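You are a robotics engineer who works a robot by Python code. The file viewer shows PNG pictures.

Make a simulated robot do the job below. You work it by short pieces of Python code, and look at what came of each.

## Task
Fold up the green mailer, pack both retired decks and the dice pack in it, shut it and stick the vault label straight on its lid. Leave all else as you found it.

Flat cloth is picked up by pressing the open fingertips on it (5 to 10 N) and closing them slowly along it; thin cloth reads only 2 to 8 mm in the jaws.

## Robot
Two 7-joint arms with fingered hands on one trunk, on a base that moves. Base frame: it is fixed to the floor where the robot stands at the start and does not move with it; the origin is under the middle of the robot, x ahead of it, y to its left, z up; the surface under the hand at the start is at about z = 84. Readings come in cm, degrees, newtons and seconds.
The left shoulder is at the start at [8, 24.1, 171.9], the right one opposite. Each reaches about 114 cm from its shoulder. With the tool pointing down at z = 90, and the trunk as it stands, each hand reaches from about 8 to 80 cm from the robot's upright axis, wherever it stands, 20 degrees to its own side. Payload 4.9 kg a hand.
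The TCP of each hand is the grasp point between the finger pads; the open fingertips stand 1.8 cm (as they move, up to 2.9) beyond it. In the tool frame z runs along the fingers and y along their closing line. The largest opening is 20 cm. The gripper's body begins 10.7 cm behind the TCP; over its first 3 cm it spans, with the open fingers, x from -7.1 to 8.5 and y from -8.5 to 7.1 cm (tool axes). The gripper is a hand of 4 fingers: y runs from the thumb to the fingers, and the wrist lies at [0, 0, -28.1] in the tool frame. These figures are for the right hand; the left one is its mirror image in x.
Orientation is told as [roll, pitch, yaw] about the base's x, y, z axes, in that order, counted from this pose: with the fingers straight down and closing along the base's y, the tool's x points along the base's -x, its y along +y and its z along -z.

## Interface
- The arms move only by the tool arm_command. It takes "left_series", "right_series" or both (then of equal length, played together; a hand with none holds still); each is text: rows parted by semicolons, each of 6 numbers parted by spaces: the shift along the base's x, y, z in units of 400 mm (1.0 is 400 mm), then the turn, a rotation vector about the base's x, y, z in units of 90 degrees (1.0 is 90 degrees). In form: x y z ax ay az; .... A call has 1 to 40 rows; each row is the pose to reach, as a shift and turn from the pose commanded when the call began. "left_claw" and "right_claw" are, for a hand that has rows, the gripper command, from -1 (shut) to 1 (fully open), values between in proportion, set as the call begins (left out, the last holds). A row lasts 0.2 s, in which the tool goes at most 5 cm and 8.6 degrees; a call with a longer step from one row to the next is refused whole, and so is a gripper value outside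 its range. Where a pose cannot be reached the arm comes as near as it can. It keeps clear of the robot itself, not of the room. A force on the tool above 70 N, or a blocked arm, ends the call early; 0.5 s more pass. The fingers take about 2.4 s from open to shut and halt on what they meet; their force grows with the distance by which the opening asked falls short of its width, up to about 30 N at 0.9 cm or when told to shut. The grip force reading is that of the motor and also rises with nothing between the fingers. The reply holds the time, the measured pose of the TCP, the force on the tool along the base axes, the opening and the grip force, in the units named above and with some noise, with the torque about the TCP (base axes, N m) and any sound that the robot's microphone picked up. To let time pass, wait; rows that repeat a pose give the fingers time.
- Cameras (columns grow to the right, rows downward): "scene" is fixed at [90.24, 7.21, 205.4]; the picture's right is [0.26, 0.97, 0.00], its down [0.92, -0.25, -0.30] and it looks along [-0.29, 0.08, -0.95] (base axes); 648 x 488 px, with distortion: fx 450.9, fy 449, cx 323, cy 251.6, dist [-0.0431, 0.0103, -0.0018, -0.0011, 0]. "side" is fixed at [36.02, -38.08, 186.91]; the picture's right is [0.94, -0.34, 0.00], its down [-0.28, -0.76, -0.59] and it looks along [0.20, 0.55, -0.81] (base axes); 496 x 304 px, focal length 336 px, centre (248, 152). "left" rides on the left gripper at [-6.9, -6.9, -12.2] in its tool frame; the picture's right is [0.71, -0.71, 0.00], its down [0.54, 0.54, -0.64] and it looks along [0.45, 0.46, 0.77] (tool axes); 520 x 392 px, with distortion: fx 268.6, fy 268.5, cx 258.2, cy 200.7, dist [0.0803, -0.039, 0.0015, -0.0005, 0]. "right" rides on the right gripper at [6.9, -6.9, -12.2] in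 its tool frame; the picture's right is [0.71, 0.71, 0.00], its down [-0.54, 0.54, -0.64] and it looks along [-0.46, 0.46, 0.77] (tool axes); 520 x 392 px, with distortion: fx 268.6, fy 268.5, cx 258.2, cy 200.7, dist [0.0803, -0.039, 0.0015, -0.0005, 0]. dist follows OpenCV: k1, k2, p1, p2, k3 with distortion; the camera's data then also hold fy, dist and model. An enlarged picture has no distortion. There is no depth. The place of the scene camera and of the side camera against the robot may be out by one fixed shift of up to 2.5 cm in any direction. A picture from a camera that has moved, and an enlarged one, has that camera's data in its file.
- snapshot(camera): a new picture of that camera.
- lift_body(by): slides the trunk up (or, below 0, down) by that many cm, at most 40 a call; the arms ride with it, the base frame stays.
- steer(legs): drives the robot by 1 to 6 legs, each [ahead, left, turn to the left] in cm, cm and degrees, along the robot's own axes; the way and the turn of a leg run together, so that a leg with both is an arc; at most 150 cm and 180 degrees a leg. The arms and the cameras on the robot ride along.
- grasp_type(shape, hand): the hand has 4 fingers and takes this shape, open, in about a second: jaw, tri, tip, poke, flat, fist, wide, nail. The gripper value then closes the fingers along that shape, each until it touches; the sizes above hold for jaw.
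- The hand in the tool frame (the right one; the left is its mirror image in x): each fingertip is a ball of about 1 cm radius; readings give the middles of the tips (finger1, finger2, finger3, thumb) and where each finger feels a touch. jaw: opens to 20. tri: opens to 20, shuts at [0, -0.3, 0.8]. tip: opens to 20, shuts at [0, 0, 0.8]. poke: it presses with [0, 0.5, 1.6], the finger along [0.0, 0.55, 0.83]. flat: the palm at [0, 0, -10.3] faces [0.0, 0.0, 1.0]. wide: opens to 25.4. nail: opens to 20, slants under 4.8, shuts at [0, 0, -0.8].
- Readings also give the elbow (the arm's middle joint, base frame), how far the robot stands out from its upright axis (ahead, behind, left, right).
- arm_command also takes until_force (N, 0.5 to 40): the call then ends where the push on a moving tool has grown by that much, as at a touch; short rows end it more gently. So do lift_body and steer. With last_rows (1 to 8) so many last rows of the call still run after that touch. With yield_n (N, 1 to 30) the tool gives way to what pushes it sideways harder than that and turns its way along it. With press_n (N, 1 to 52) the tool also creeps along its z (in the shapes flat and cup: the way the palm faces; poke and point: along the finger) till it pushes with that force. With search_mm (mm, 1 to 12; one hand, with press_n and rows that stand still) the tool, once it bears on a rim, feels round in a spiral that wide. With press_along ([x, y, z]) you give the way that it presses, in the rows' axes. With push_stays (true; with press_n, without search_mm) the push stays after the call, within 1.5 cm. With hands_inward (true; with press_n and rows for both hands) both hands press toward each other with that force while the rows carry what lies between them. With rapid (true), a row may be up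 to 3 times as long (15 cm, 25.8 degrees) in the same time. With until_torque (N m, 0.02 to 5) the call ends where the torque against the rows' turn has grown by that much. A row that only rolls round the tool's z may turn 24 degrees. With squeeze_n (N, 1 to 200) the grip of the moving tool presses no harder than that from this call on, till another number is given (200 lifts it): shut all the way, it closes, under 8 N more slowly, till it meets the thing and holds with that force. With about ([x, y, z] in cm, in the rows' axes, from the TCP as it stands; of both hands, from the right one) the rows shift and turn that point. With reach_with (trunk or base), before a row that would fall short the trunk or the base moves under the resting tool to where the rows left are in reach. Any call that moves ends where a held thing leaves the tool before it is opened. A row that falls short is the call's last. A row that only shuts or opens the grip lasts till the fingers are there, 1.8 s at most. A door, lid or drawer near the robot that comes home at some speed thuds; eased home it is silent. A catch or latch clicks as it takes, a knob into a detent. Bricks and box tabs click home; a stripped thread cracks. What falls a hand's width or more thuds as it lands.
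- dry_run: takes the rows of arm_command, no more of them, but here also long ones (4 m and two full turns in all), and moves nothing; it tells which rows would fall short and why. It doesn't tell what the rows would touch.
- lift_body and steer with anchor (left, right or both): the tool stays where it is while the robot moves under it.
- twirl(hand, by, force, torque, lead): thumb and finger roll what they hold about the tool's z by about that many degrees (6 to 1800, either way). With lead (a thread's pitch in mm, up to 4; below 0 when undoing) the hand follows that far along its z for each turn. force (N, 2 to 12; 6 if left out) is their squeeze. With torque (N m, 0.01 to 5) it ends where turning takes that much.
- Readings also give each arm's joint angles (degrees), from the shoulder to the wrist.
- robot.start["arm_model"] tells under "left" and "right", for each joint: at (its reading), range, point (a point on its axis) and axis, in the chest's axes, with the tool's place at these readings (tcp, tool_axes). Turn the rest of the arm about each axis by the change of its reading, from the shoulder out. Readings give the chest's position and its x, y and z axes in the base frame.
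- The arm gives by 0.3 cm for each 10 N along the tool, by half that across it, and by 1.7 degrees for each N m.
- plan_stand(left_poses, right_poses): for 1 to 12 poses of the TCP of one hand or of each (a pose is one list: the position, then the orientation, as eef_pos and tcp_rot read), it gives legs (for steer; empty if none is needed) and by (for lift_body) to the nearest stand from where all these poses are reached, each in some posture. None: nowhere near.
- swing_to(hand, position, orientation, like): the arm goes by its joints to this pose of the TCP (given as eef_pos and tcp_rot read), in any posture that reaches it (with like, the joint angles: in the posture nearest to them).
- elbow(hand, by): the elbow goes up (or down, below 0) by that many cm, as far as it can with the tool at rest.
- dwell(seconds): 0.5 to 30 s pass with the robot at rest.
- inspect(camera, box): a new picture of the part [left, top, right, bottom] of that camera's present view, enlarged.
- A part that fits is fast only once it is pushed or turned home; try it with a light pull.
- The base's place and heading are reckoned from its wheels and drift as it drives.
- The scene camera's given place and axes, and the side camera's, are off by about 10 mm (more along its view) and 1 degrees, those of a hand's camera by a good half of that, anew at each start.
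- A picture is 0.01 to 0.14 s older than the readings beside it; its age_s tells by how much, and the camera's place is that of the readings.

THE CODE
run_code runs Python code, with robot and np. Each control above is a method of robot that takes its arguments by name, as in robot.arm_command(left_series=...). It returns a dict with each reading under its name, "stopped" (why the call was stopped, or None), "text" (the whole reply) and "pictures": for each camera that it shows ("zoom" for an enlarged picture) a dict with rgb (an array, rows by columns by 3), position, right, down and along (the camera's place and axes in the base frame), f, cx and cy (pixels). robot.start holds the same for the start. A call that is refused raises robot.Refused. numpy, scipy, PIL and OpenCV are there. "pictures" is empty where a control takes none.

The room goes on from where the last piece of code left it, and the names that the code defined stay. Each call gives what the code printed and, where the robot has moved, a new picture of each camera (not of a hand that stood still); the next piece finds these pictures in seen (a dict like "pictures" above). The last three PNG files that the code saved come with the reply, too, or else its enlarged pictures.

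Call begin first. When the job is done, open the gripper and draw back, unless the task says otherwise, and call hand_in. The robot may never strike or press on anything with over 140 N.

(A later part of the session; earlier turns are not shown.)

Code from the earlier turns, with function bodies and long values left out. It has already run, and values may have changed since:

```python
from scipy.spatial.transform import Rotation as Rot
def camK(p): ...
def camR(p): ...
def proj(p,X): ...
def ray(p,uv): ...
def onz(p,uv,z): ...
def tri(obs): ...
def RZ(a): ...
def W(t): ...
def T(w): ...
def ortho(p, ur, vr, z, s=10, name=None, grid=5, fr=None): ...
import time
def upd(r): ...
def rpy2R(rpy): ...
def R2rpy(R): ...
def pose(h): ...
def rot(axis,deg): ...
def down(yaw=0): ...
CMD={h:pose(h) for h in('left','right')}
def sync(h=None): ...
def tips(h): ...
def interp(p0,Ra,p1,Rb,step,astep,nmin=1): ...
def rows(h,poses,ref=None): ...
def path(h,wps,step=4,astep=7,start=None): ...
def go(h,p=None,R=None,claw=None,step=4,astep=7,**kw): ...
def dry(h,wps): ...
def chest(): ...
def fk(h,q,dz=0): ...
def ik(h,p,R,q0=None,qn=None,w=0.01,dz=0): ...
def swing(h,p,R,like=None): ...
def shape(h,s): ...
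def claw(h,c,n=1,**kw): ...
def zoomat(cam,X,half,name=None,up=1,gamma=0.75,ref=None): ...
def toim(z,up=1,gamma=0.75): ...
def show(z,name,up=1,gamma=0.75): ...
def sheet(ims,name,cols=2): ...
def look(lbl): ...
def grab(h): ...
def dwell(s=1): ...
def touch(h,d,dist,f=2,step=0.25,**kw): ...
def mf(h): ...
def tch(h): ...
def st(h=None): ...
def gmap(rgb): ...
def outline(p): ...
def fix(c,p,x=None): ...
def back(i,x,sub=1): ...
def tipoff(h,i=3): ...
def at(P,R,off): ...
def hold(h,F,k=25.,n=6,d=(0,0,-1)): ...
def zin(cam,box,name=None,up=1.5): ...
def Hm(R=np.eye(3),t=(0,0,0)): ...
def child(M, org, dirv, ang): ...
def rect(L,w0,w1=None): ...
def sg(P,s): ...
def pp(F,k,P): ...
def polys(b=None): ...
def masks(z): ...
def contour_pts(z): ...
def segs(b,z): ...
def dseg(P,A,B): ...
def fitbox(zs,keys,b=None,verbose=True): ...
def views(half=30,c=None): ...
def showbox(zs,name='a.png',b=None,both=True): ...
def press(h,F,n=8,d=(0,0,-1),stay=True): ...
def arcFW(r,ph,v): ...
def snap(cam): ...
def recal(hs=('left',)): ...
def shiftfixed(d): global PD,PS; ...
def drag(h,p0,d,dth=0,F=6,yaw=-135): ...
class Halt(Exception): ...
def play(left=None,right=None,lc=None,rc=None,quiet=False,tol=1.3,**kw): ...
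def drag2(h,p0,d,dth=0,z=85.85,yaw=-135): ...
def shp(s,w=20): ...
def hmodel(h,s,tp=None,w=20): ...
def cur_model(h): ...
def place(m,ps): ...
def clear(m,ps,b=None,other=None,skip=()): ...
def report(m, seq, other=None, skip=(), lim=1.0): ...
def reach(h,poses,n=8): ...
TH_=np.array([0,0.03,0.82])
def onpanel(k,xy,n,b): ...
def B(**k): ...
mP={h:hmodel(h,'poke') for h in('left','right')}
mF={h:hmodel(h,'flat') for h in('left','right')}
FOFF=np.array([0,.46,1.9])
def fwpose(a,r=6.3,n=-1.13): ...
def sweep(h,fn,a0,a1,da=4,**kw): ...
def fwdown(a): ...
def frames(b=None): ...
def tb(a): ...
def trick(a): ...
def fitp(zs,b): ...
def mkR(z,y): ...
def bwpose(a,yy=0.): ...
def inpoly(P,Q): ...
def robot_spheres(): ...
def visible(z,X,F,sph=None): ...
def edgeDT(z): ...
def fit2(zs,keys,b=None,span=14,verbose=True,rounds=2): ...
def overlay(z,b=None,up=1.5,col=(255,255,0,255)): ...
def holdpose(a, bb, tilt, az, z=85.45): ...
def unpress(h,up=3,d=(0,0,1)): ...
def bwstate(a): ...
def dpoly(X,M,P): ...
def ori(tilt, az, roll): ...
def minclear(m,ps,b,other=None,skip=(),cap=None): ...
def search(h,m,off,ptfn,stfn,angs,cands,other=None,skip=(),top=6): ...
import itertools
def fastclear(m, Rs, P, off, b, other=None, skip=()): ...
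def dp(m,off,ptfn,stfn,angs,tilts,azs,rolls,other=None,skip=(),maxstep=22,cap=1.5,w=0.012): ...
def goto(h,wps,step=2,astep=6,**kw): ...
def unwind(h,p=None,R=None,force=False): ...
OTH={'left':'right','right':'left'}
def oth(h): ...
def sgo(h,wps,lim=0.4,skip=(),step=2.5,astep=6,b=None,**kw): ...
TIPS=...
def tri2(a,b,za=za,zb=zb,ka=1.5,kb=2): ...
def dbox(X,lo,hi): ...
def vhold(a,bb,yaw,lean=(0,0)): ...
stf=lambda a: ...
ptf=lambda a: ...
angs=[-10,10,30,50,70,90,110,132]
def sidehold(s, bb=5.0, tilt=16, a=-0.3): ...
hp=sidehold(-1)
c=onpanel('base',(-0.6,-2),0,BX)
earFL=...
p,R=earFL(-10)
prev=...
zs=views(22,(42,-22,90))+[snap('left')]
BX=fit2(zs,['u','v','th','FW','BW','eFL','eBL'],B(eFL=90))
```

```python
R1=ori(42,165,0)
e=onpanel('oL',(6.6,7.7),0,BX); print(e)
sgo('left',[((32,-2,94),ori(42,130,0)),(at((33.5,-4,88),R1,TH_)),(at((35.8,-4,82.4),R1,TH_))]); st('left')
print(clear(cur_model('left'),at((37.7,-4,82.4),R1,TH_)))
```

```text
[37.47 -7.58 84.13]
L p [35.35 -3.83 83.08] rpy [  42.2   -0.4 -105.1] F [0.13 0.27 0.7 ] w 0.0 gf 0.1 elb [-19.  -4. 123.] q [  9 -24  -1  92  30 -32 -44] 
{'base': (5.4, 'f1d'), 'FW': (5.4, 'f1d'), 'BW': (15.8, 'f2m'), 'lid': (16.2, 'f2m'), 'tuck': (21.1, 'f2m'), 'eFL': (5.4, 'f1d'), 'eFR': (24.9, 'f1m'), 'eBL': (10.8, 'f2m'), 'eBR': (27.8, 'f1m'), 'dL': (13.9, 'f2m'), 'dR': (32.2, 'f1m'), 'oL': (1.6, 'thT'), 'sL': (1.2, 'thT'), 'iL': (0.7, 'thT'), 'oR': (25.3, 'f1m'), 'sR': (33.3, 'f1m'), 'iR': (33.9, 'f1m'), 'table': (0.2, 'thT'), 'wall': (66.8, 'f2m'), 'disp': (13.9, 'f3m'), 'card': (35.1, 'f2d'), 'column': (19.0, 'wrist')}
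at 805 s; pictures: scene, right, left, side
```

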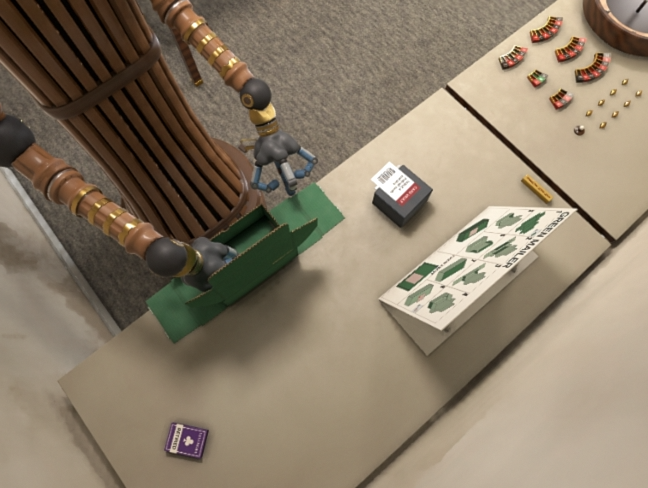

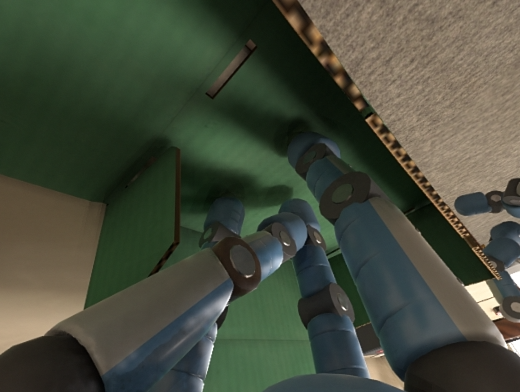

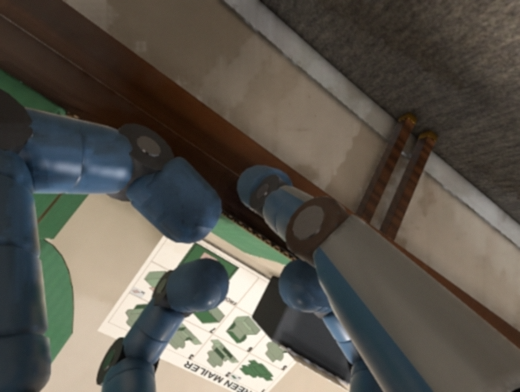

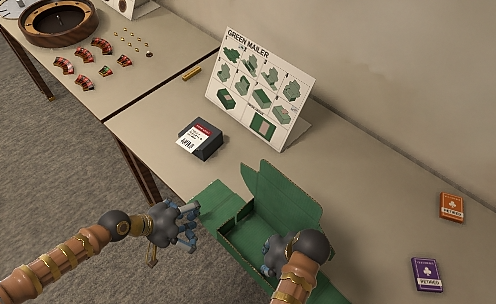

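```python
go('left',*at((36.2,-7.5,82.3),R1,TH_),step=1)
touch('left',(1,0,0),2.4,f=2.5,step=0.12,quiet=True); dwell(.5); st('left'); print(tips('left')[3])
stf=lambda a:B(oL=max(a,0))
ptf=lambda a:onpanel('oL',(6.6,np.interp(a,[0,15,30],[7.55,7.3,6.5])),-1.13,B(oL=a))
angs=[-5,5,15,30,45,60]
liftL=dp(mP['left'],TH_,ptf,stf,angs,range(36,56,6),range(130,171,10),range(-30,31,15),oth('left'),skip=[('oL','thT'),('oL','thd'),('table','thT'),('table','thd')])
print([ptf(a) for a in angs])
```

```text
L p [37.21 -7.33 82.82] rpy [  42.    -0.3 -105. ] F [-1.65 -0.19 -0.22] w 0.0 gf 0.1 elb [-18.  -4. 123.] q [ 12 -22  -7  90  23 -30 -37] {'th': [38.55, -7.44, 81.98]}
[37.67 -7.41 82.09]
-5 (54, 170, 0) (1.3, 'sL', 'thT')
5 (54, 170, 0) (0.8, 'sL', 'thT')
15 (54, 170, 0) (0.8, 'sL', 'thd')
30 (54, 170, 0) (0.6, 'sL', 'thd')
45 (54, 170, 0) (0.6, 'sL', 'thd')
60 (54, 170, 0) (0.6, 'iL', 'f2T')
[array([37.62, -7.71, 82.43]), array([37.71, -7.51, 83.58]), array([37.87, -7.53, 84.75]), array([38.66, -7.95, 86.45]), array([38.62, -8.76, 88.  ]), array([38.57, -9.95, 89.28])]
at 810 s; pictures: scene, left, side
```

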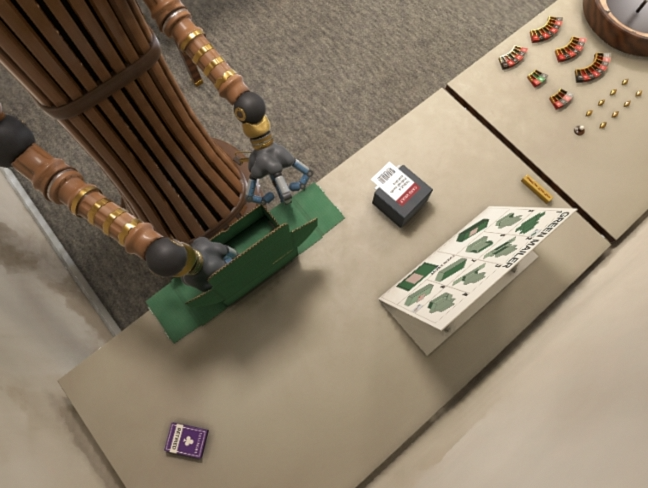

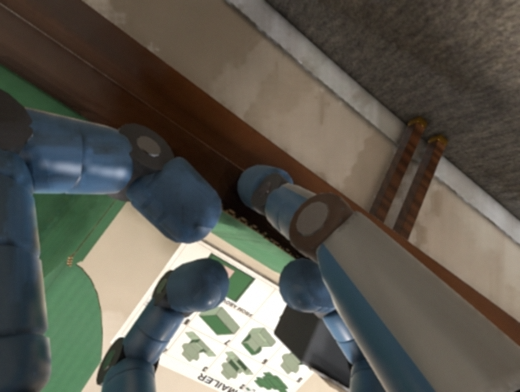

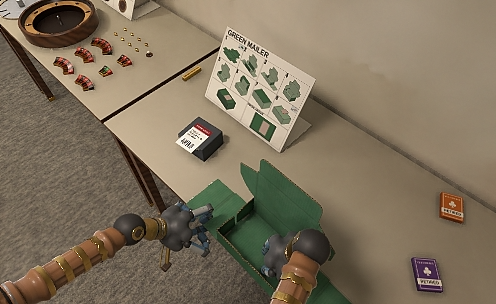

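```python
def ptf(a):
    P=onpanel('oL',(6.4,7),-1.13,B(oL=a)); P[0]=np.interp(P[2],[84.1,84.6,85.1,85.6,86.5],[37.42,37.55,38.0,38.5,38.8]); return P
RLf=ori(50,168,0)
lf=lambda a:at(ptf(a),RLf,TH_)
report(mP['left'],[(lf(a),stf(a)) for a in(-5,5,15,30,45,60)],oth('left'),skip=[('oL','thT')])
go('left',CMD['left'][0]+[-0.5,0,0]); go('left',*lf(-6),step=0.5)
prev=-6
for a in(8,20,40,60):
    sweep('left',lf,prev,a,da=2); prev=a; dwell(.6); F=mf('left'); print(a,F,round(np.linalg.norm(F),2),tch('left'),mf('right'))
    if not tch('left'): break
zs=views(24,(42,-18,90)); b=fit2(zs,['u','v','th','oL','FW','BW'],B(oL=prev),rounds=1); showbox(zs,b=b)
```

```text
{'oL': (-0.2, 'thd', 3), 'sL': (0.7, 'thd', 3), 'iL': (0.3, 'f2T', 5), 'table': (0.3, 'thT', 2)}
8 [-0.48  0.21 -1.35] 1.45 {'th': [37.21, -7.68, 84.78]} [ 0.96 -0.78 18.19]
20 [-0.49  1.18 -1.73] 2.15 {'th': [37.46, -8.01, 86.23]} [ 2.   -0.38 21.1 ]
40 [-0.3   0.17 -2.27] 2.3 {'th': [38.03, -8.86, 88.19]} [ 1.88 -0.29 20.24]
60 [-0.6   1.44 -1.29] 2.02 {'th': [38.84, -10.67, 89.55]} [ 0.89  0.49 18.66]
fit {'u': 44.4, 'v': -26.1, 'th': -2.4, 'oL': 59.6, 'FW': 92.5, 'BW': 86.4} inl 0.79
at 823 s; pictures: scene, left, side, a.png
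```

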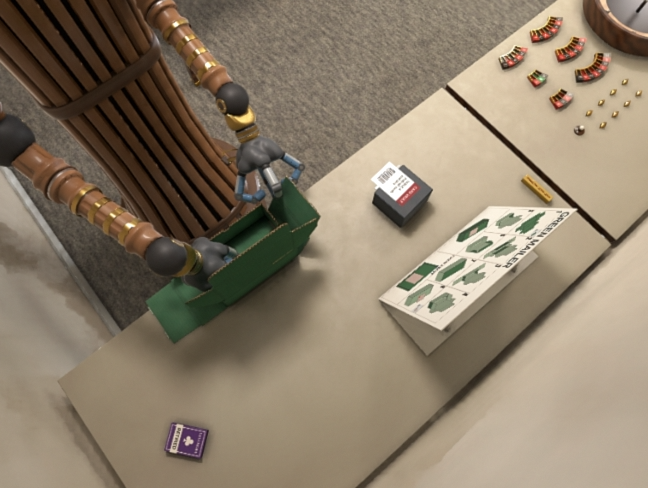

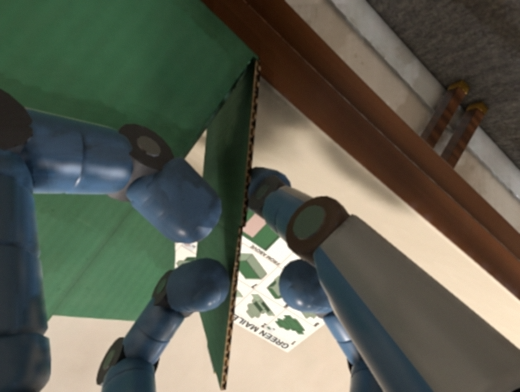

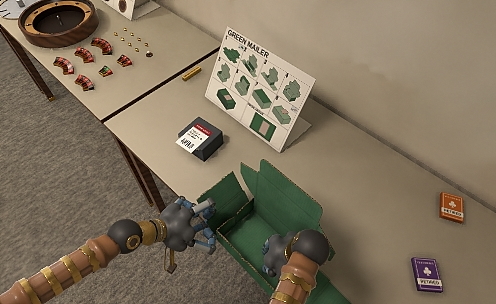

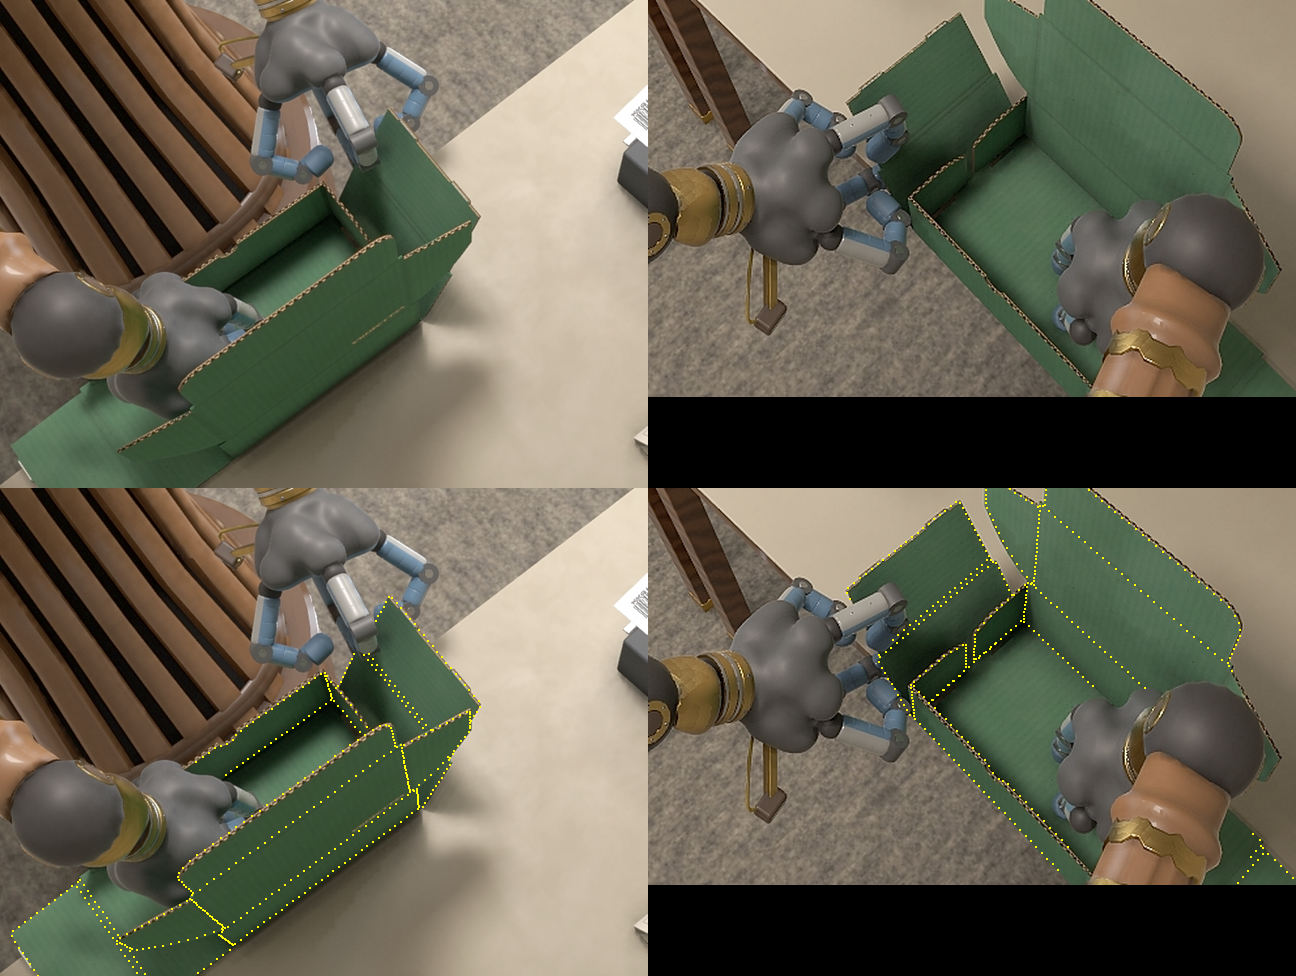

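```python
BX=b
sweep('left',lf,60,24,da=4); go('left',CMD['left'][0]+[-5,1,0],step=1.5); dwell(.5)
BX['oL']=30
ptf=lambda a:onpanel('FW',(7.0,-6.0),1.13,B(FW=a))
fb=dp(mP['left'],TH_,ptf,lambda a:B(FW=min(a,92.5)),[102,92,80],range(20,56,5),range(110,181,10),range(-45,46,15),oth('left'),skip=[('FW','thT'),('FW','thd')])
p,R=fb(102)
sgo('left',[(CMD['left'][0]+[-2,0,10],None),(p+[-1,2,5],R),(p,R)],step=1.5,skip=[('FW','thT'),('FW','thd')],lim=0.2); st('left')
prev=102
for a in(90,85,81): sweep('left',fb,prev,a,da=2); prev=a; dwell(.8); print(a,mf('left'),tch('left'))
go('left',*fb(102),step=1); go('left',CMD['left'][0]+[-1,2,6],step=1.5)
zs=views(22,(42,-22,90))+[snap('left')]; BX=fit2(zs,['FW','BW','eFL','eBL','oL','iL'],B(FW=87),rounds=2); showbox(zs,both=False)
```

```text
102 (20, 110, 45) (1.5, 'FW', 'f1T')
92 (20, 110, 45) (0.8, 'FW', 'thm')
80 (20, 110, 45) (1.2, 'FW', 'thm')
L p [ 39.68 -19.7   91.51] rpy [ 14.8  13.9 156.8] F [-0.77  0.25  0.  ] w 0.0 gf 0.0 elb [ -4.  -1. 121.] q [ -36   -4   21   96   18  -80 -102] 
90 [ 0.39  0.17 -0.06] None
85 [ 0.47 -0.35 -0.38] None
81 [ 0.66 -0.07  0.07] {'th': [36.37, -19.75, 91.12]}
fit {'FW': 86.6, 'BW': 86.5, 'eFL': 89.2, 'eBL': 90.1, 'oL': 32.5, 'iL': -0.5} inl 0.64
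at 842 s; pictures: scene, left, side, a.png
```

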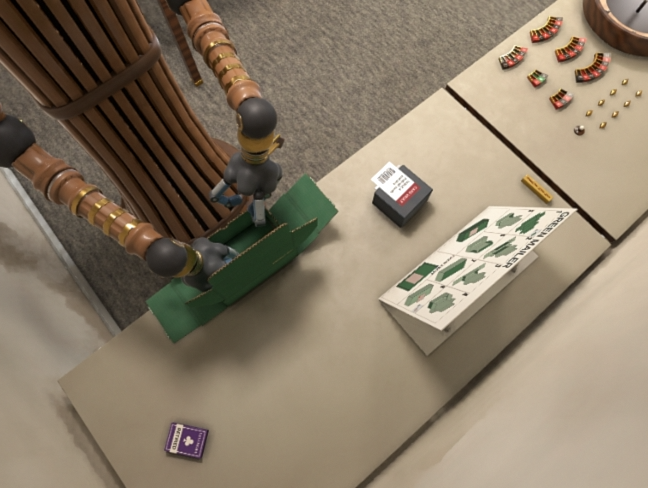

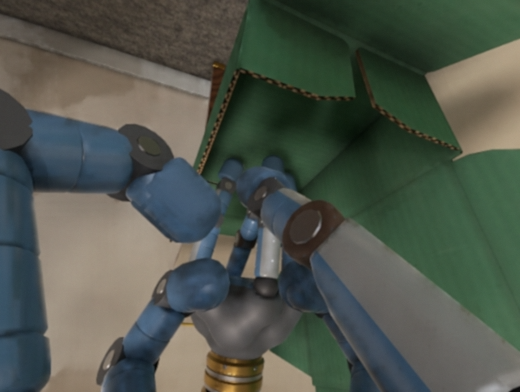

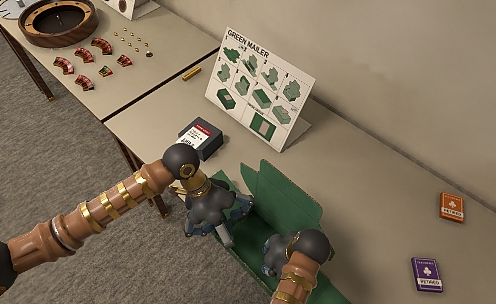

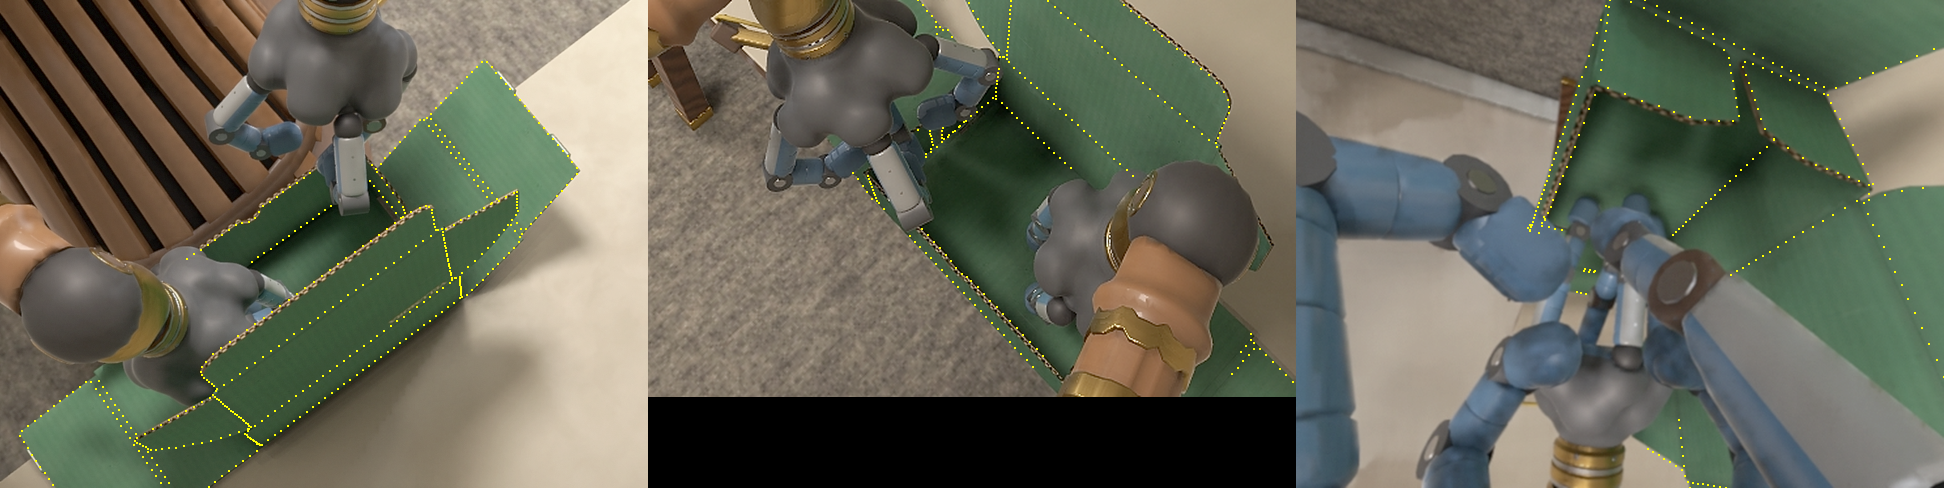

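```python
from scipy.spatial.transform import Slerp
def lean(lu,lv,yaw):
    # body leans by lu toward +u and lv toward +v
    return Rot.from_rotvec(np.radians([-lv,lu,0])).as_matrix()@down(yaw)
def dp2(m,off,ptfn,stfn,angs,lus,lvs,yaws,other=None,skip=(),maxstep=24,cap=1.5,w=0.012,maxtilt=62):
    C=[c for c in itertools.product(lus,lvs,yaws) if np.hypot(c[0],c[1])<=maxtilt]; Rs=np.array([lean(*c) for c in C]); q=Rot.from_matrix(Rs).as_quat()
    D=np.degrees(2*np.arccos(np.clip(np.abs(q@q.T),0,1))); Y=np.array([c[2] for c in C]); D=np.where((D>maxstep)|(np.abs(Y[:,None]-Y)>60),1e6,w*D**2/10)
    cl=[fastclear(m,Rs,ptfn(a),off,stfn(a),other,skip) for a in angs]
    cost=lambda c:np.maximum(cap-c,0)**2+4*np.maximum(0.3-c,0)
    J=cost(cl[0]); bp=[]
    for c in cl[1:]:
        M=J[:,None]+D; bp.append(M.argmin(0)); J=M.min(0)+cost(c)
    i=J.argmin(); idx=[i]
    for p_ in bp[::-1]: i=p_[i]; idx.append(i)
    idx=idx[::-1]
    for a,i,c in zip(angs,idx,cl): print(a,C[i],minclear(m,at(ptfn(a),Rs[i],off),stfn(a),other,skip))
    sl=Slerp(np.arange(len(angs)),Rot.from_matrix(Rs[idx])); A=np.array(angs,float); sgn=np.sign(A[-1]-A[0])
    Rf=lambda a:sl(np.interp(sgn*a,sgn*A,np.arange(len(A)))).as_matrix()
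    fn=lambda a:at(ptfn(a),Rf(a),off); fn.R=Rf
    return fn
def rollstate(t,k='L',rest=32):
    phi=min(t,90); psi=np.interp(t,[rest,rest+25,90],[0,16,16])+max(t-90,0)
    return B(**{'o'+k:phi,'s'+k:psi/2,'i'+k:psi/2})
def rollpt(t,k='L',a=-1.5,rest=32):
    d=np.interp(t,[30,80,160,254],[6.2,5.8,5.6,5.0])
    return onpanel('i'+k,(d,-a if k=='L' else a),-1.13,rollstate(t,k,rest))
angs=[26,45,65,90,110,130,150,170,190,205,220,237,254]
t0=time.time()
rollL=dp2(mP['left'],TH_,rollpt,rollstate,angs,range(-40,1,10),range(-30,61,10),range(-240,61,20),oth('left'),skip=[('iL','thT'),('iL','thd')])
reach('left',[rollL(a) for a in angs],13); print(time.time()-t0)
```

```text
26 (-30, 50, -120) (0.20000000000000018, 'disp', 'f3m')
45 (-20, 50, -120) (1.5, 'iL', 'f1T')
65 (-20, 40, -120) (1.6, 'iL', 'f1d')
90 (-20, 40, -120) (2.2, 'iL', 'f1d')
110 (-20, 40, -120) (2.6, 'iL', 'thm')
130 (-20, 30, -120) (2.4, 'iL', 'thm')
150 (-20, 20, -120) (2.3, 'iL', 'thm')
170 (-20, 10, -120) (2.0, 'iL', 'thm')
190 (-20, 0, -120) (1.8, 'iL', 'thm')
205 (-20, 0, -120) (1.1, 'FW', 'f1m')
220 (-10, -10, -120) (0.6, 'sL', 'f3d')
237 (-10, -20, -120) (-0.6000000000000001, 'hand', 'palm')
254 (-10, -10, -100) (-0.3, 'oL', 'f3T')
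left (row,err,q4,q6,q7,col,elbow v) [(0, np.float64(0.0), 71, -81, -76, 29, 1), (1, np.float64(0.0), 81, -88, -60, 29, 0), (2, np.float64(0.0), 97, -83, -46, 26, -1), (3, np.float64(0.0), 100, -78, -39, 25, -1), (4, np.float64(0.0), 100, -75, -38, 25, -2), (5, np.float64(0.0), 102, -72, -29, 25, -2), (6, np.float64(0.0), 102, -71, -20, 25, -2), (7, np.float64(0.0), 100, -72, -11, 25, -2), (8, np.float64(0.0), 95, -74, -3, 25, -3), (9, np.float64(0.0), 93, -72, -4, 25, -3), (10, np.float64(0.0), 84, -84, -1, 26, -5), (11, np.float64(0.0), 77, -87, 3, 26, -6), (12, np.float64(0.0), 83, -82, 15, 26, -4)]
3.3782010078430176
at 842 s; pictures: none, as the robot has not moved
```

```python
def paddle(h,R,k,xy,side,b,tp=None,press=0.):
    # pose at which the nearest of the three flat fingertips touches panel k at xy (side -1: outer face)
    tp=(shp('flat')[:3]*([-1,1,1] if h=='left' else 1)) if tp is None else tp
    F=frames(b)[k]; n=side*F[:3,2]; X=tp@R.T; s=X@n; w=np.exp(-(s-s.min())/0.8); w/=w.sum()
    c=w@X; P=pp(frames(b),k,[xy[0],xy[1],0])[0]
    return (P-c+n*(c@n-s.min()+1.13-press),R)
def rollpose(t,h='left',k='L',a=-0.6,rest=32,tab=None,press=0.):
    s=1 if k=='L' else -1
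    tab=tab or [(26,-12,58,6.6),(45,-8,56,6.4),(65,-6,45,6.0),(90,-5,30,5.8),(130,-4,15,5.4),(164,-3,0,5.2),(205,-2,-8,5.2),(235,-1,-13,5.0),(254,0,-16,4.8)]
    tab=np.array(tab,float); lu,lv,d=[np.interp(t,tab[:,0],tab[:,i]) for i in(1,2,3)]
    R=rot('z',BX['th'])@lean(lu,s*lv,-180 if k=='L' else 0)
    return paddle(h,R,'i'+k,(d,-a*s),-1,rollstate(t,k,rest),press=press)
for t in angs+[164]:
    ps=rollpose(t); print(t,ps[0],end=' '); report(mF['left'],[(ps,rollstate(t))],oth('left'),skip=[('iL','f1T'),('iL','f2T'),('iL','f3T')],lim=1.0)
reach('left',[rollpose(a) for a in angs],13)
```

```text
26 [44.98  3.29 87.89] {'iL': (-0.4, 'f2d', 0), 'disp': (0.4, 'f3p', 0)}
45 [44.9  -0.   93.05] {'iL': (0.1, 'f2d', 0)}
65 [44.69 -4.94 96.91] {'iL': (0.3, 'f2d', 0)}
90 [ 44.45 -11.17  98.99] {'iL': (0.4, 'f2d', 0)}
110 [ 44.43 -13.42  98.99] {'iL': (0.6, 'f2d', 0)}
130 [ 44.48 -15.63  98.36] {'iL': (0.7, 'f2d', 0)}
150 [ 44.53 -17.63  97.1 ] {'iL': (0.8, 'f2d', 0)}
170 [ 44.54 -19.02  95.47] {'iL': (0.8, 'f1d', 0), 'hand': (3.8, 'f2p', 0)}
190 [ 44.48 -19.64  93.58] {'iL': (0.7, 'f1d', 0), 'hand': (2.2, 'f2p', 0)}
205 [ 44.39 -19.45  92.14] {'iL': (0.6, 'f1d', 0), 'hand': (1.5, 'f2p', 0)}
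220 [ 44.28 -18.74  90.95] {'iL': (0.5, 'f1d', 0), 'hand': (1.1, 'palm', 0)}
237 [ 44.2  -17.61  89.97] {'iL': (0.3, 'f1d', 0), 'hand': (1.3, 'palm', 0)}
254 [ 44.19 -16.3   89.49] {'eFL': (0.5, 'f1T', 0), 'eBL': (0.4, 'f3T', 0), 'oL': (0.6, 'f3T', 0), 'sL': (0.5, 'thm', 0), 'iL': (0.1, 'f3d', 0), 'hand': (2.0, 'palm', 0)}
164 [ 44.53 -18.65  95.96] {'iL': (0.8, 'f1d', 0)}
left (row,err,q4,q6,q7,col,elbow v) [(0, np.float64(0.0), 38, -95, -141, 42, 7), (1, np.float64(0.0), 59, -101, -126, 37, 3), (2, np.float64(0.0), 80, -99, -110, 31, 1), (3, np.float64(0.0), 94, -96, -94, 28, -1), (4, np.float64(0.0), 96, -95, -88, 28, -2), (5, np.float64(0.0), 96, -95, -82, 27, -3), (6, np.float64(0.0), 94, -95, -76, 27, -4), (7, np.float64(0.0), 89, -95, -71, 27, -5), (8, np.float64(0.0), 85, -94, -68, 27, -5), (9, np.float64(0.0), 82, -93, -67, 27, -6), (10, np.float64(0.0), 79, -92, -66, 28, -6), (11, np.float64(0.0), 77, -92, -66, 28, -6), (12, np.float64(0.0), 75, -93, -66, 28, -6)]
at 842 s; pictures: none, as the robot has not moved
```

```python
hp=sidehold(-1,bb=5.0,tilt=23); report(mF['right'],[(hp,BX)],skip=TIPS,lim=2)
TAB=[(26,-28,48,6.7),(45,-20,50,6.4),(65,-12,42,6.0),(90,-7,30,5.8),(130,-4,15,5.4),(164,-3,0,5.2),(205,-2,-8,5.2),(235,-1,-13,5.0),(254,0,-16,4.8)]
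rl=lambda t,press=0.:rollpose(t,a=np.interp(t,[30,90,200],[-2.5,-1,-0.3]),tab=TAB,press=press)
for t in angs:
    ps=rl(t); print(t,ps[0],end=' '); report(mF['left'],[(ps,rollstate(t))],place(mF['right'],hp),skip=[('iL','f1T'),('iL','f2T'),('iL','f3T')],lim=1.0)
reach('left',[rl(a) for a in angs],5)
```

```text
{'FW': (1.6, 'f1p', 0), 'lid': (1.2, 'palm', 0), 'eBR': (0.2, 'thm', 0), 'dR': (0.8, 'palm', 0)}
26 [42.74  3.59 88.42] {'iL': (-0.7, 'f2d', 0)}
45 [43.27  0.2  93.36] {'iL': (-0.0, 'f2d', 0)}
65 [43.62 -4.85 97.08] {'iL': (0.3, 'f2d', 0)}
90 [ 44.04 -11.16  98.99] {'iL': (0.4, 'f2d', 0)}
110 [ 44.18 -13.41  98.99] {'iL': (0.6, 'f2d', 0)}
130 [ 44.34 -15.62  98.36] {'iL': (0.7, 'f2d', 0)}
150 [ 44.51 -17.63  97.1 ] {'iL': (0.8, 'f2d', 0)}
170 [ 44.65 -19.03  95.47] {'iL': (0.8, 'f1d', 0)}
190 [ 44.72 -19.65  93.58] {'iL': (0.7, 'f1d', 0), 'hand': (3.8, 'f2p', 0)}
205 [ 44.69 -19.46  92.14] {'iL': (0.6, 'f1d', 0), 'hand': (3.0, 'palm', 0)}
220 [ 44.58 -18.76  90.95] {'iL': (0.5, 'f1d', 0), 'hand': (2.6, 'palm', 0)}
237 [ 44.5  -17.62  89.97] {'iL': (0.3, 'f1d', 0), 'hand': (2.9, 'palm', 0)}
254 [ 44.49 -16.32  89.49] {'eFL': (0.5, 'f1T', 0), 'eBL': (0.4, 'f3T', 0), 'oL': (0.6, 'f3T', 0), 'sL': (0.5, 'thm', 0), 'iL': (0.1, 'f3d', 0), 'hand': (3.4, 'palm', 0)}
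left (row,err,q4,q6,q7,col,elbow v) [(0, np.float64(0.0), 66, -86, -140, 31, 2), (3, np.float64(0.0), 96, -94, -94, 28, -1), (6, np.float64(0.0), 94, -95, -76, 27, -4), (9, np.float64(0.0), 81, -93, -67, 28, -6), (12, np.float64(0.0), 74, -92, -66, 28, -6)]
at 842 s; pictures: none, as the robot has not moved
```

```python
hp=sidehold(-1,bb=4.7,tilt=22)
unpress('right',1); go('right',hp[0]+[0,0,1],hp[1],step=0.7); shape('right','flat'); go('right',hp[0]+[0,0,0.2],step=1); press('right',24); st('right')
sgo('left',[((36,-6,104),lean(-20,20,-180))]); shape('left','flat')
p,R=rl(26)
sgo('left',[(p+[-1,4,8],R),(p+[-1,4,1.5],R),(p,R)],step=1.5,skip=[('iL','f2')]); st('left')
def run(h,fn,ts,t0,da=4,lim=9):
    prev=t0
    for t in ts:
        sweep(h,fn,prev,t,da=da); prev=t; dwell(.6); F=mf(h); print(t,F,round(np.linalg.norm(F),2),tch(h),mf(OTH[h]))
        if np.linalg.norm(F)>lim: print('force high'); break
    return prev
tt=run('left',rl,[50,75,90,110,135,164],26)
zs=views(20,(43,-20,91))+[snap('left')]; b=fit2(zs,['u','v','th','oL','sL','iL','FW','BW'],rollstate(tt),rounds=1); showbox(zs,b=b)
```

```text
R p [ 44.08 -32.05  86.91] rpy [22.5 -0.2 -2.4] F [-1.9  -2.11 20.92] w 19.52 gf 0.0 elb [  4. -51. 122.] q [ 28   7 -42  78  27 -78 -79] {'f1': [40.3, -30.76, 84.26], 'f3': [47.57, -31.12, 84.25]}
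L p [42.75  3.73 88.4 ] rpy [  51.7   24.8 -170.4] F [-0.77  0.25 -0.2 ] w 19.55 gf 0.1 elb [  2.   1. 122.] q [ -10    6   52   67   49  -88 -143] 
50 [ 0.06  0.03 -0.26] 0.27 {'f2': [43.38, -4.77, 97.06]} [-0.32 -5.11 24.24]
75 [-0.1   0.87  0.03] 0.87 {'f2': [43.76, -11.34, 99.1]} [ 3.76 -4.5  22.13]
90 [0.31 1.09 0.51] 1.24 {'f2': [43.76, -14.83, 99.51]} [ 1.07 -4.86 23.5 ]
110 [0.31 1.41 0.93] 1.72 {'f2': [43.75, -17.43, 98.68]} [ 1.83 -4.31 25.2 ]
135 [0.07 1.12 1.1 ] 1.57 {'f2': [44.06, -20.07, 97.63]} [ 2.86 -2.88 22.74]
164 [-0.48 -0.11  2.06] 2.12 {'f1': [41.31, -19.54, 93.03], 'f2': [44.25, -22.59, 93.86]} [-0.54 -3.86 23.79]
fit {'u': 44.5, 'v': -25.9, 'th': -2.3, 'oL': 90.0, 'sL': 66.2, 'iL': 20.6, 'FW': 86.4, 'BW': 86.4} inl 0.67
at 870 s; pictures: scene, right, left, side, a.png
```

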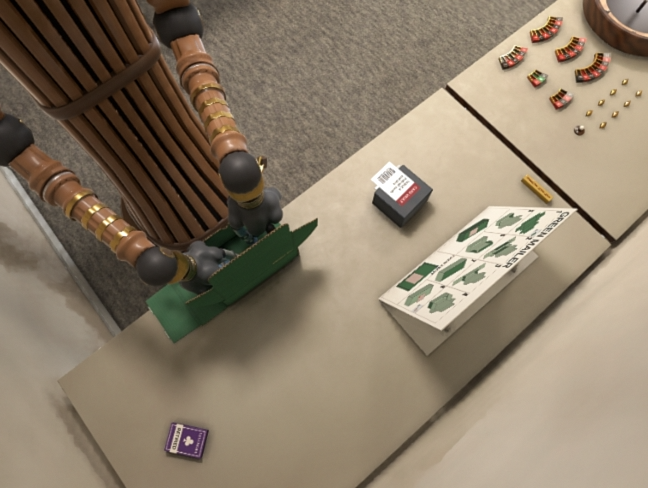

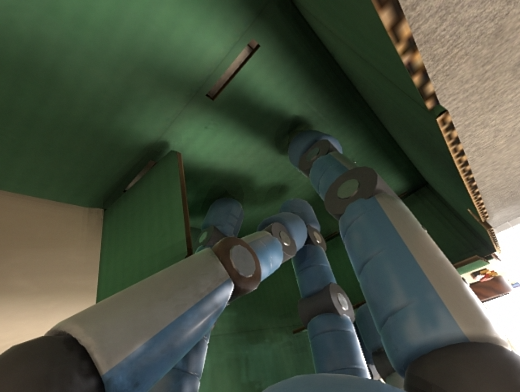

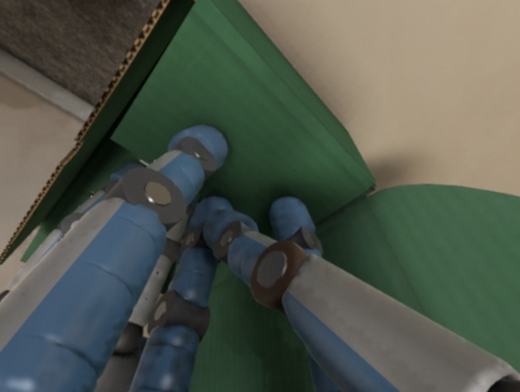

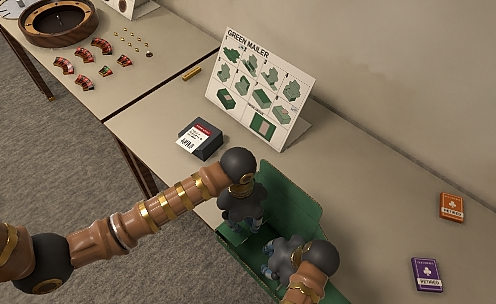

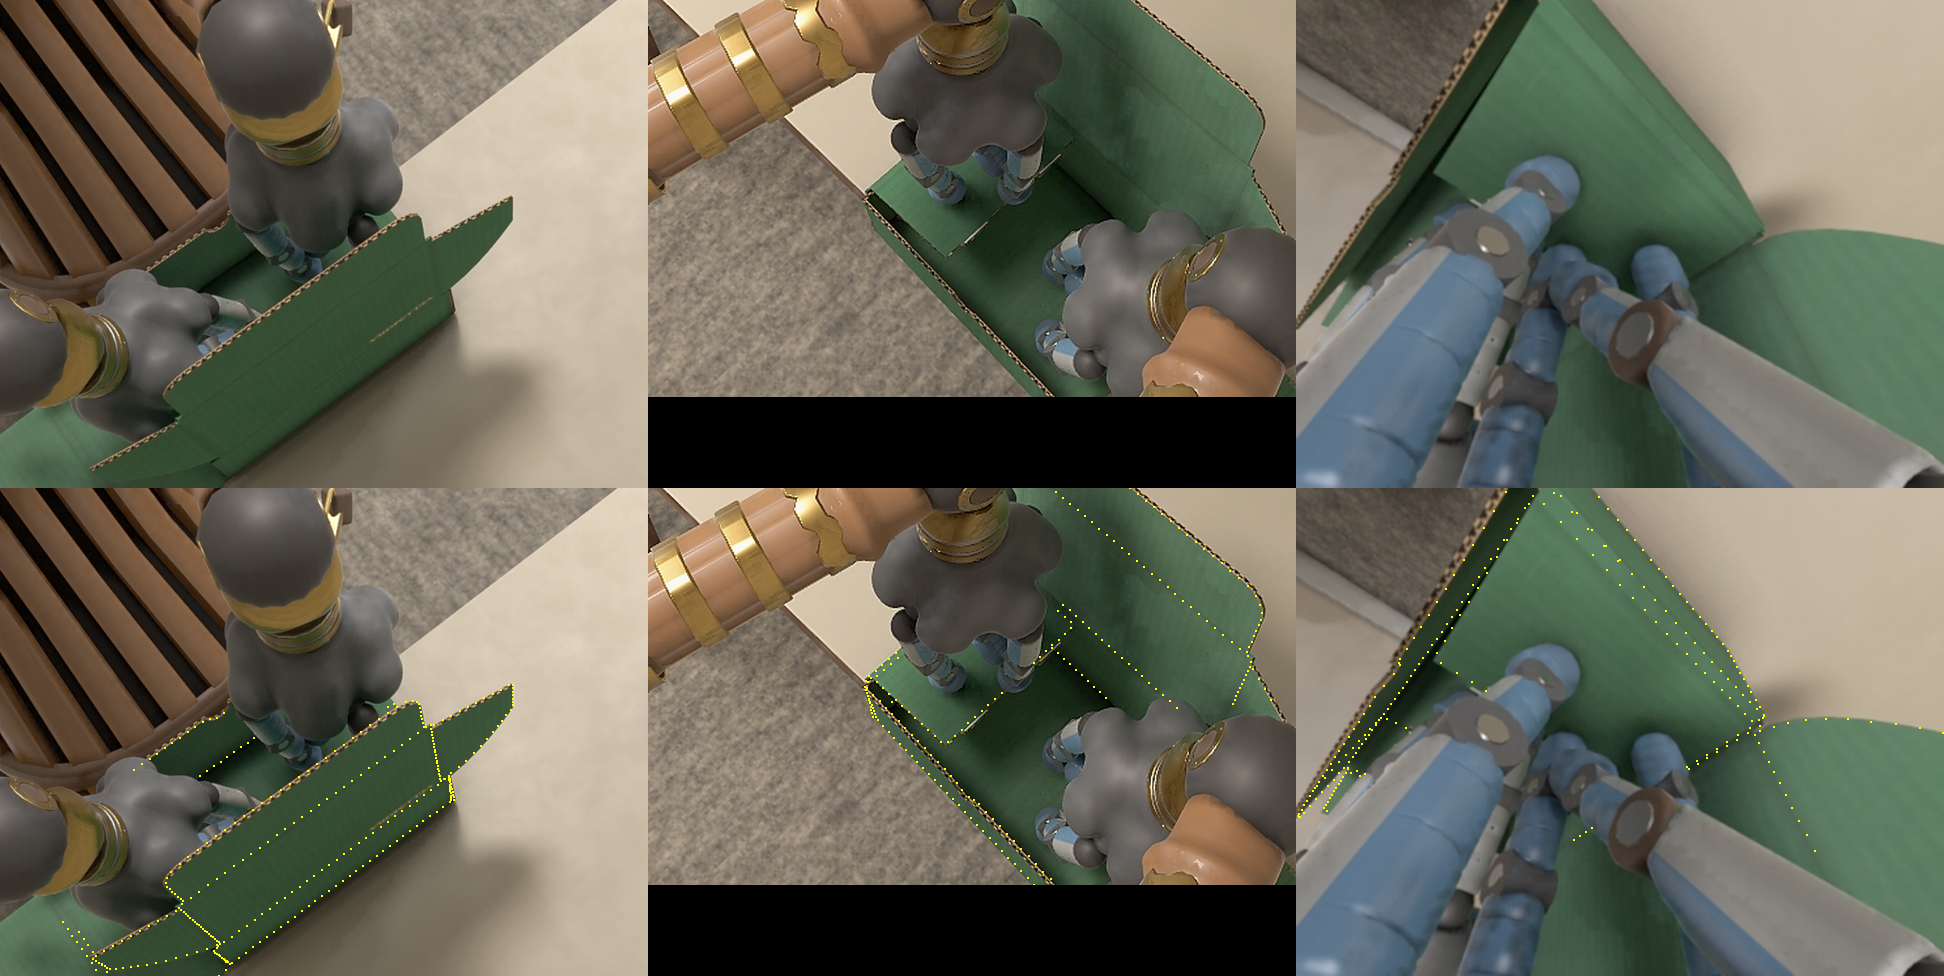

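```python
BX.update(u=b['u'],v=b['v'],th=b['th'])
tt=run('left',rl,[178,192,205,218,230],164,da=3,lim=8)
zs=views(16,(43,-18,89))[1:]+[snap('left'),snap('right')]; b=fit2(zs,['oL','sL','iL','FW'],rollstate(tt),rounds=1); showbox(zs,b=b)
```

```text
178 [-0.14 -0.2   1.42] 1.44 {'f1': [41.13, -19.15, 91.77]} [-3.39 -4.01 24.69]
192 [-0.36  0.    1.93] 1.96 {'f1': [41.3, -19.3, 90.42]} [-3.45 -3.29 24.12]
205 [ 0.75 -1.12  1.39] 1.94 {'f1': [41.29, -19.03, 89.2]} [-0.91 -3.69 22.49]
218 [-0.29 -1.39  1.65] 2.17 {'f1': [41.18, -18.1, 88.27]} [ 2.58 -2.57 25.54]
230 [ 0.22 -2.06  1.15] 2.37 {'f1': [40.8, -17.4, 87.63], 'f3': [48.07, -17.54, 87.75]} [ 0.4  -1.84 24.83]
fit {'oL': 89.1, 'sL': 86.8, 'iL': 66.0, 'FW': 88.9} inl 0.49
at 880 s; pictures: scene, left, side, a.png
```

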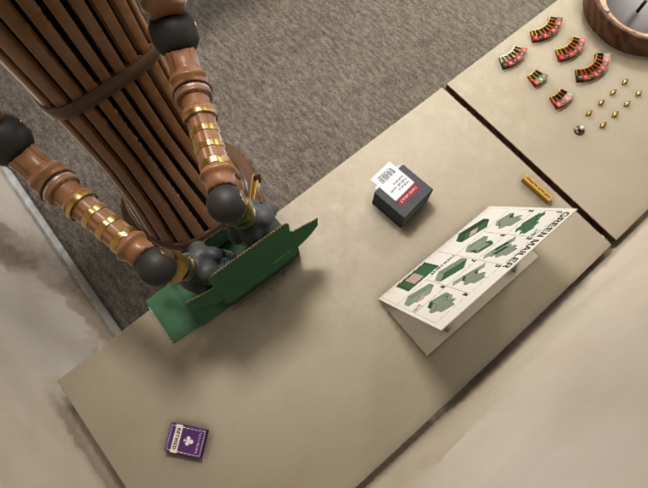

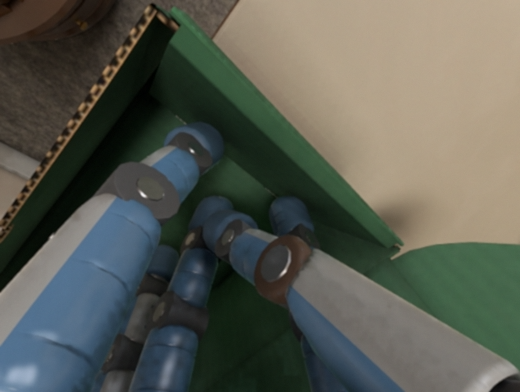

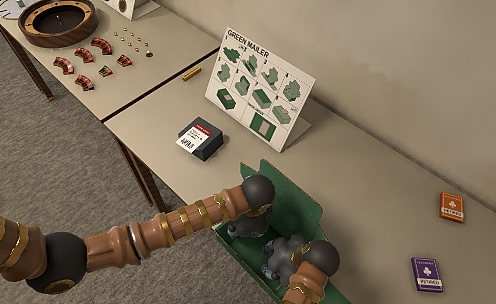

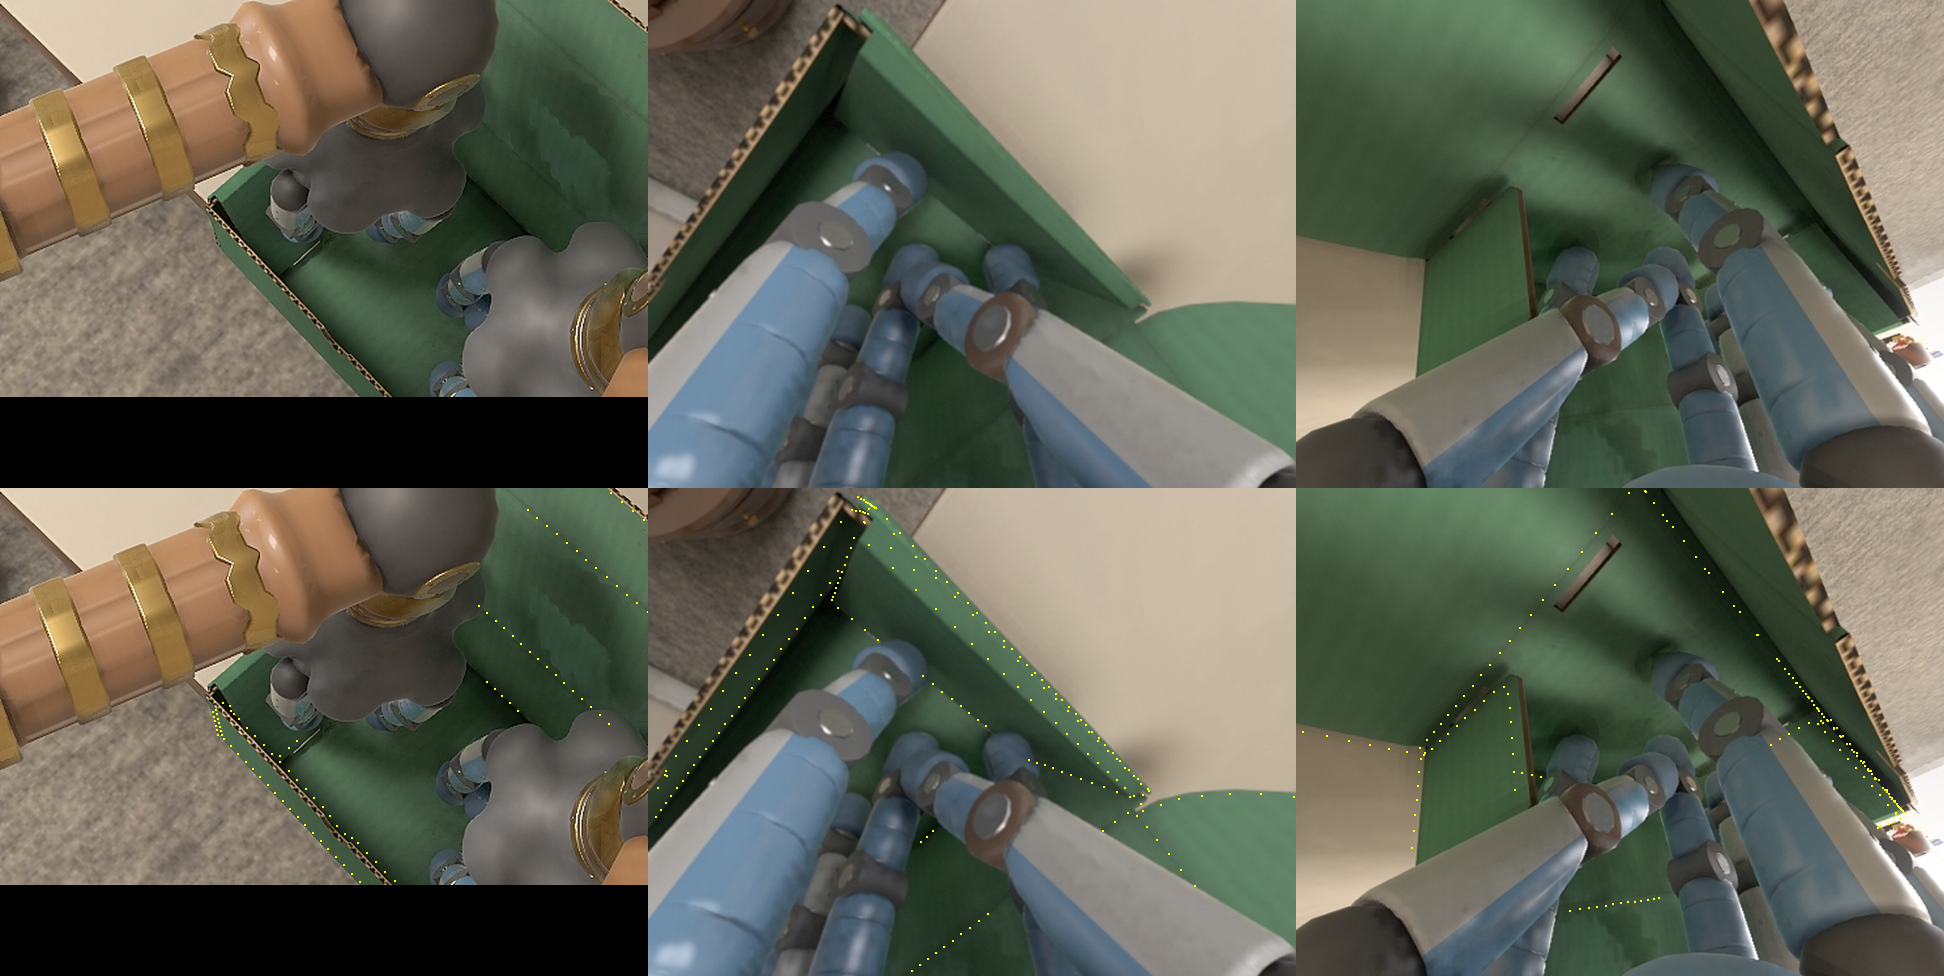

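```python
tt=run('left',rl,[238,244,249,254],230,da=2,lim=10)
for k in range(1,6):
    if np.linalg.norm(mf('left'))>9: break
    go('left',*rl(254,press=0.2*k),step=0.1); dwell(.6); print(k,mf('left'),tch('left'),tips('left')[[0,2]].round(2).tolist(),mf('right'))
print(onpanel('iL',(5,0),0,rollstate(254)))
```

```text
238 [-0.24 -2.4   0.52] 2.47 {'f1': [40.93, -16.51, 87.05], 'f3': [48.43, -16.79, 87.11]} [-0.1  -2.78 23.53]
244 [ 1.34 -6.4   2.9 ] 7.15 {'f1': [41.1, -16.59, 87.0], 'f3': [48.35, -16.84, 87.12]} [ 0.95 -2.39 25.1 ]
249 [  1.15 -11.25   4.71] 12.25 {'f1': [41.36, -16.3, 87.08], 'f3': [48.51, -16.56, 87.17]} [ 0.04 -1.05 25.06]
force high
[ 44.89 -14.92  87.33]
at 885 s; pictures: scene, left, side
```

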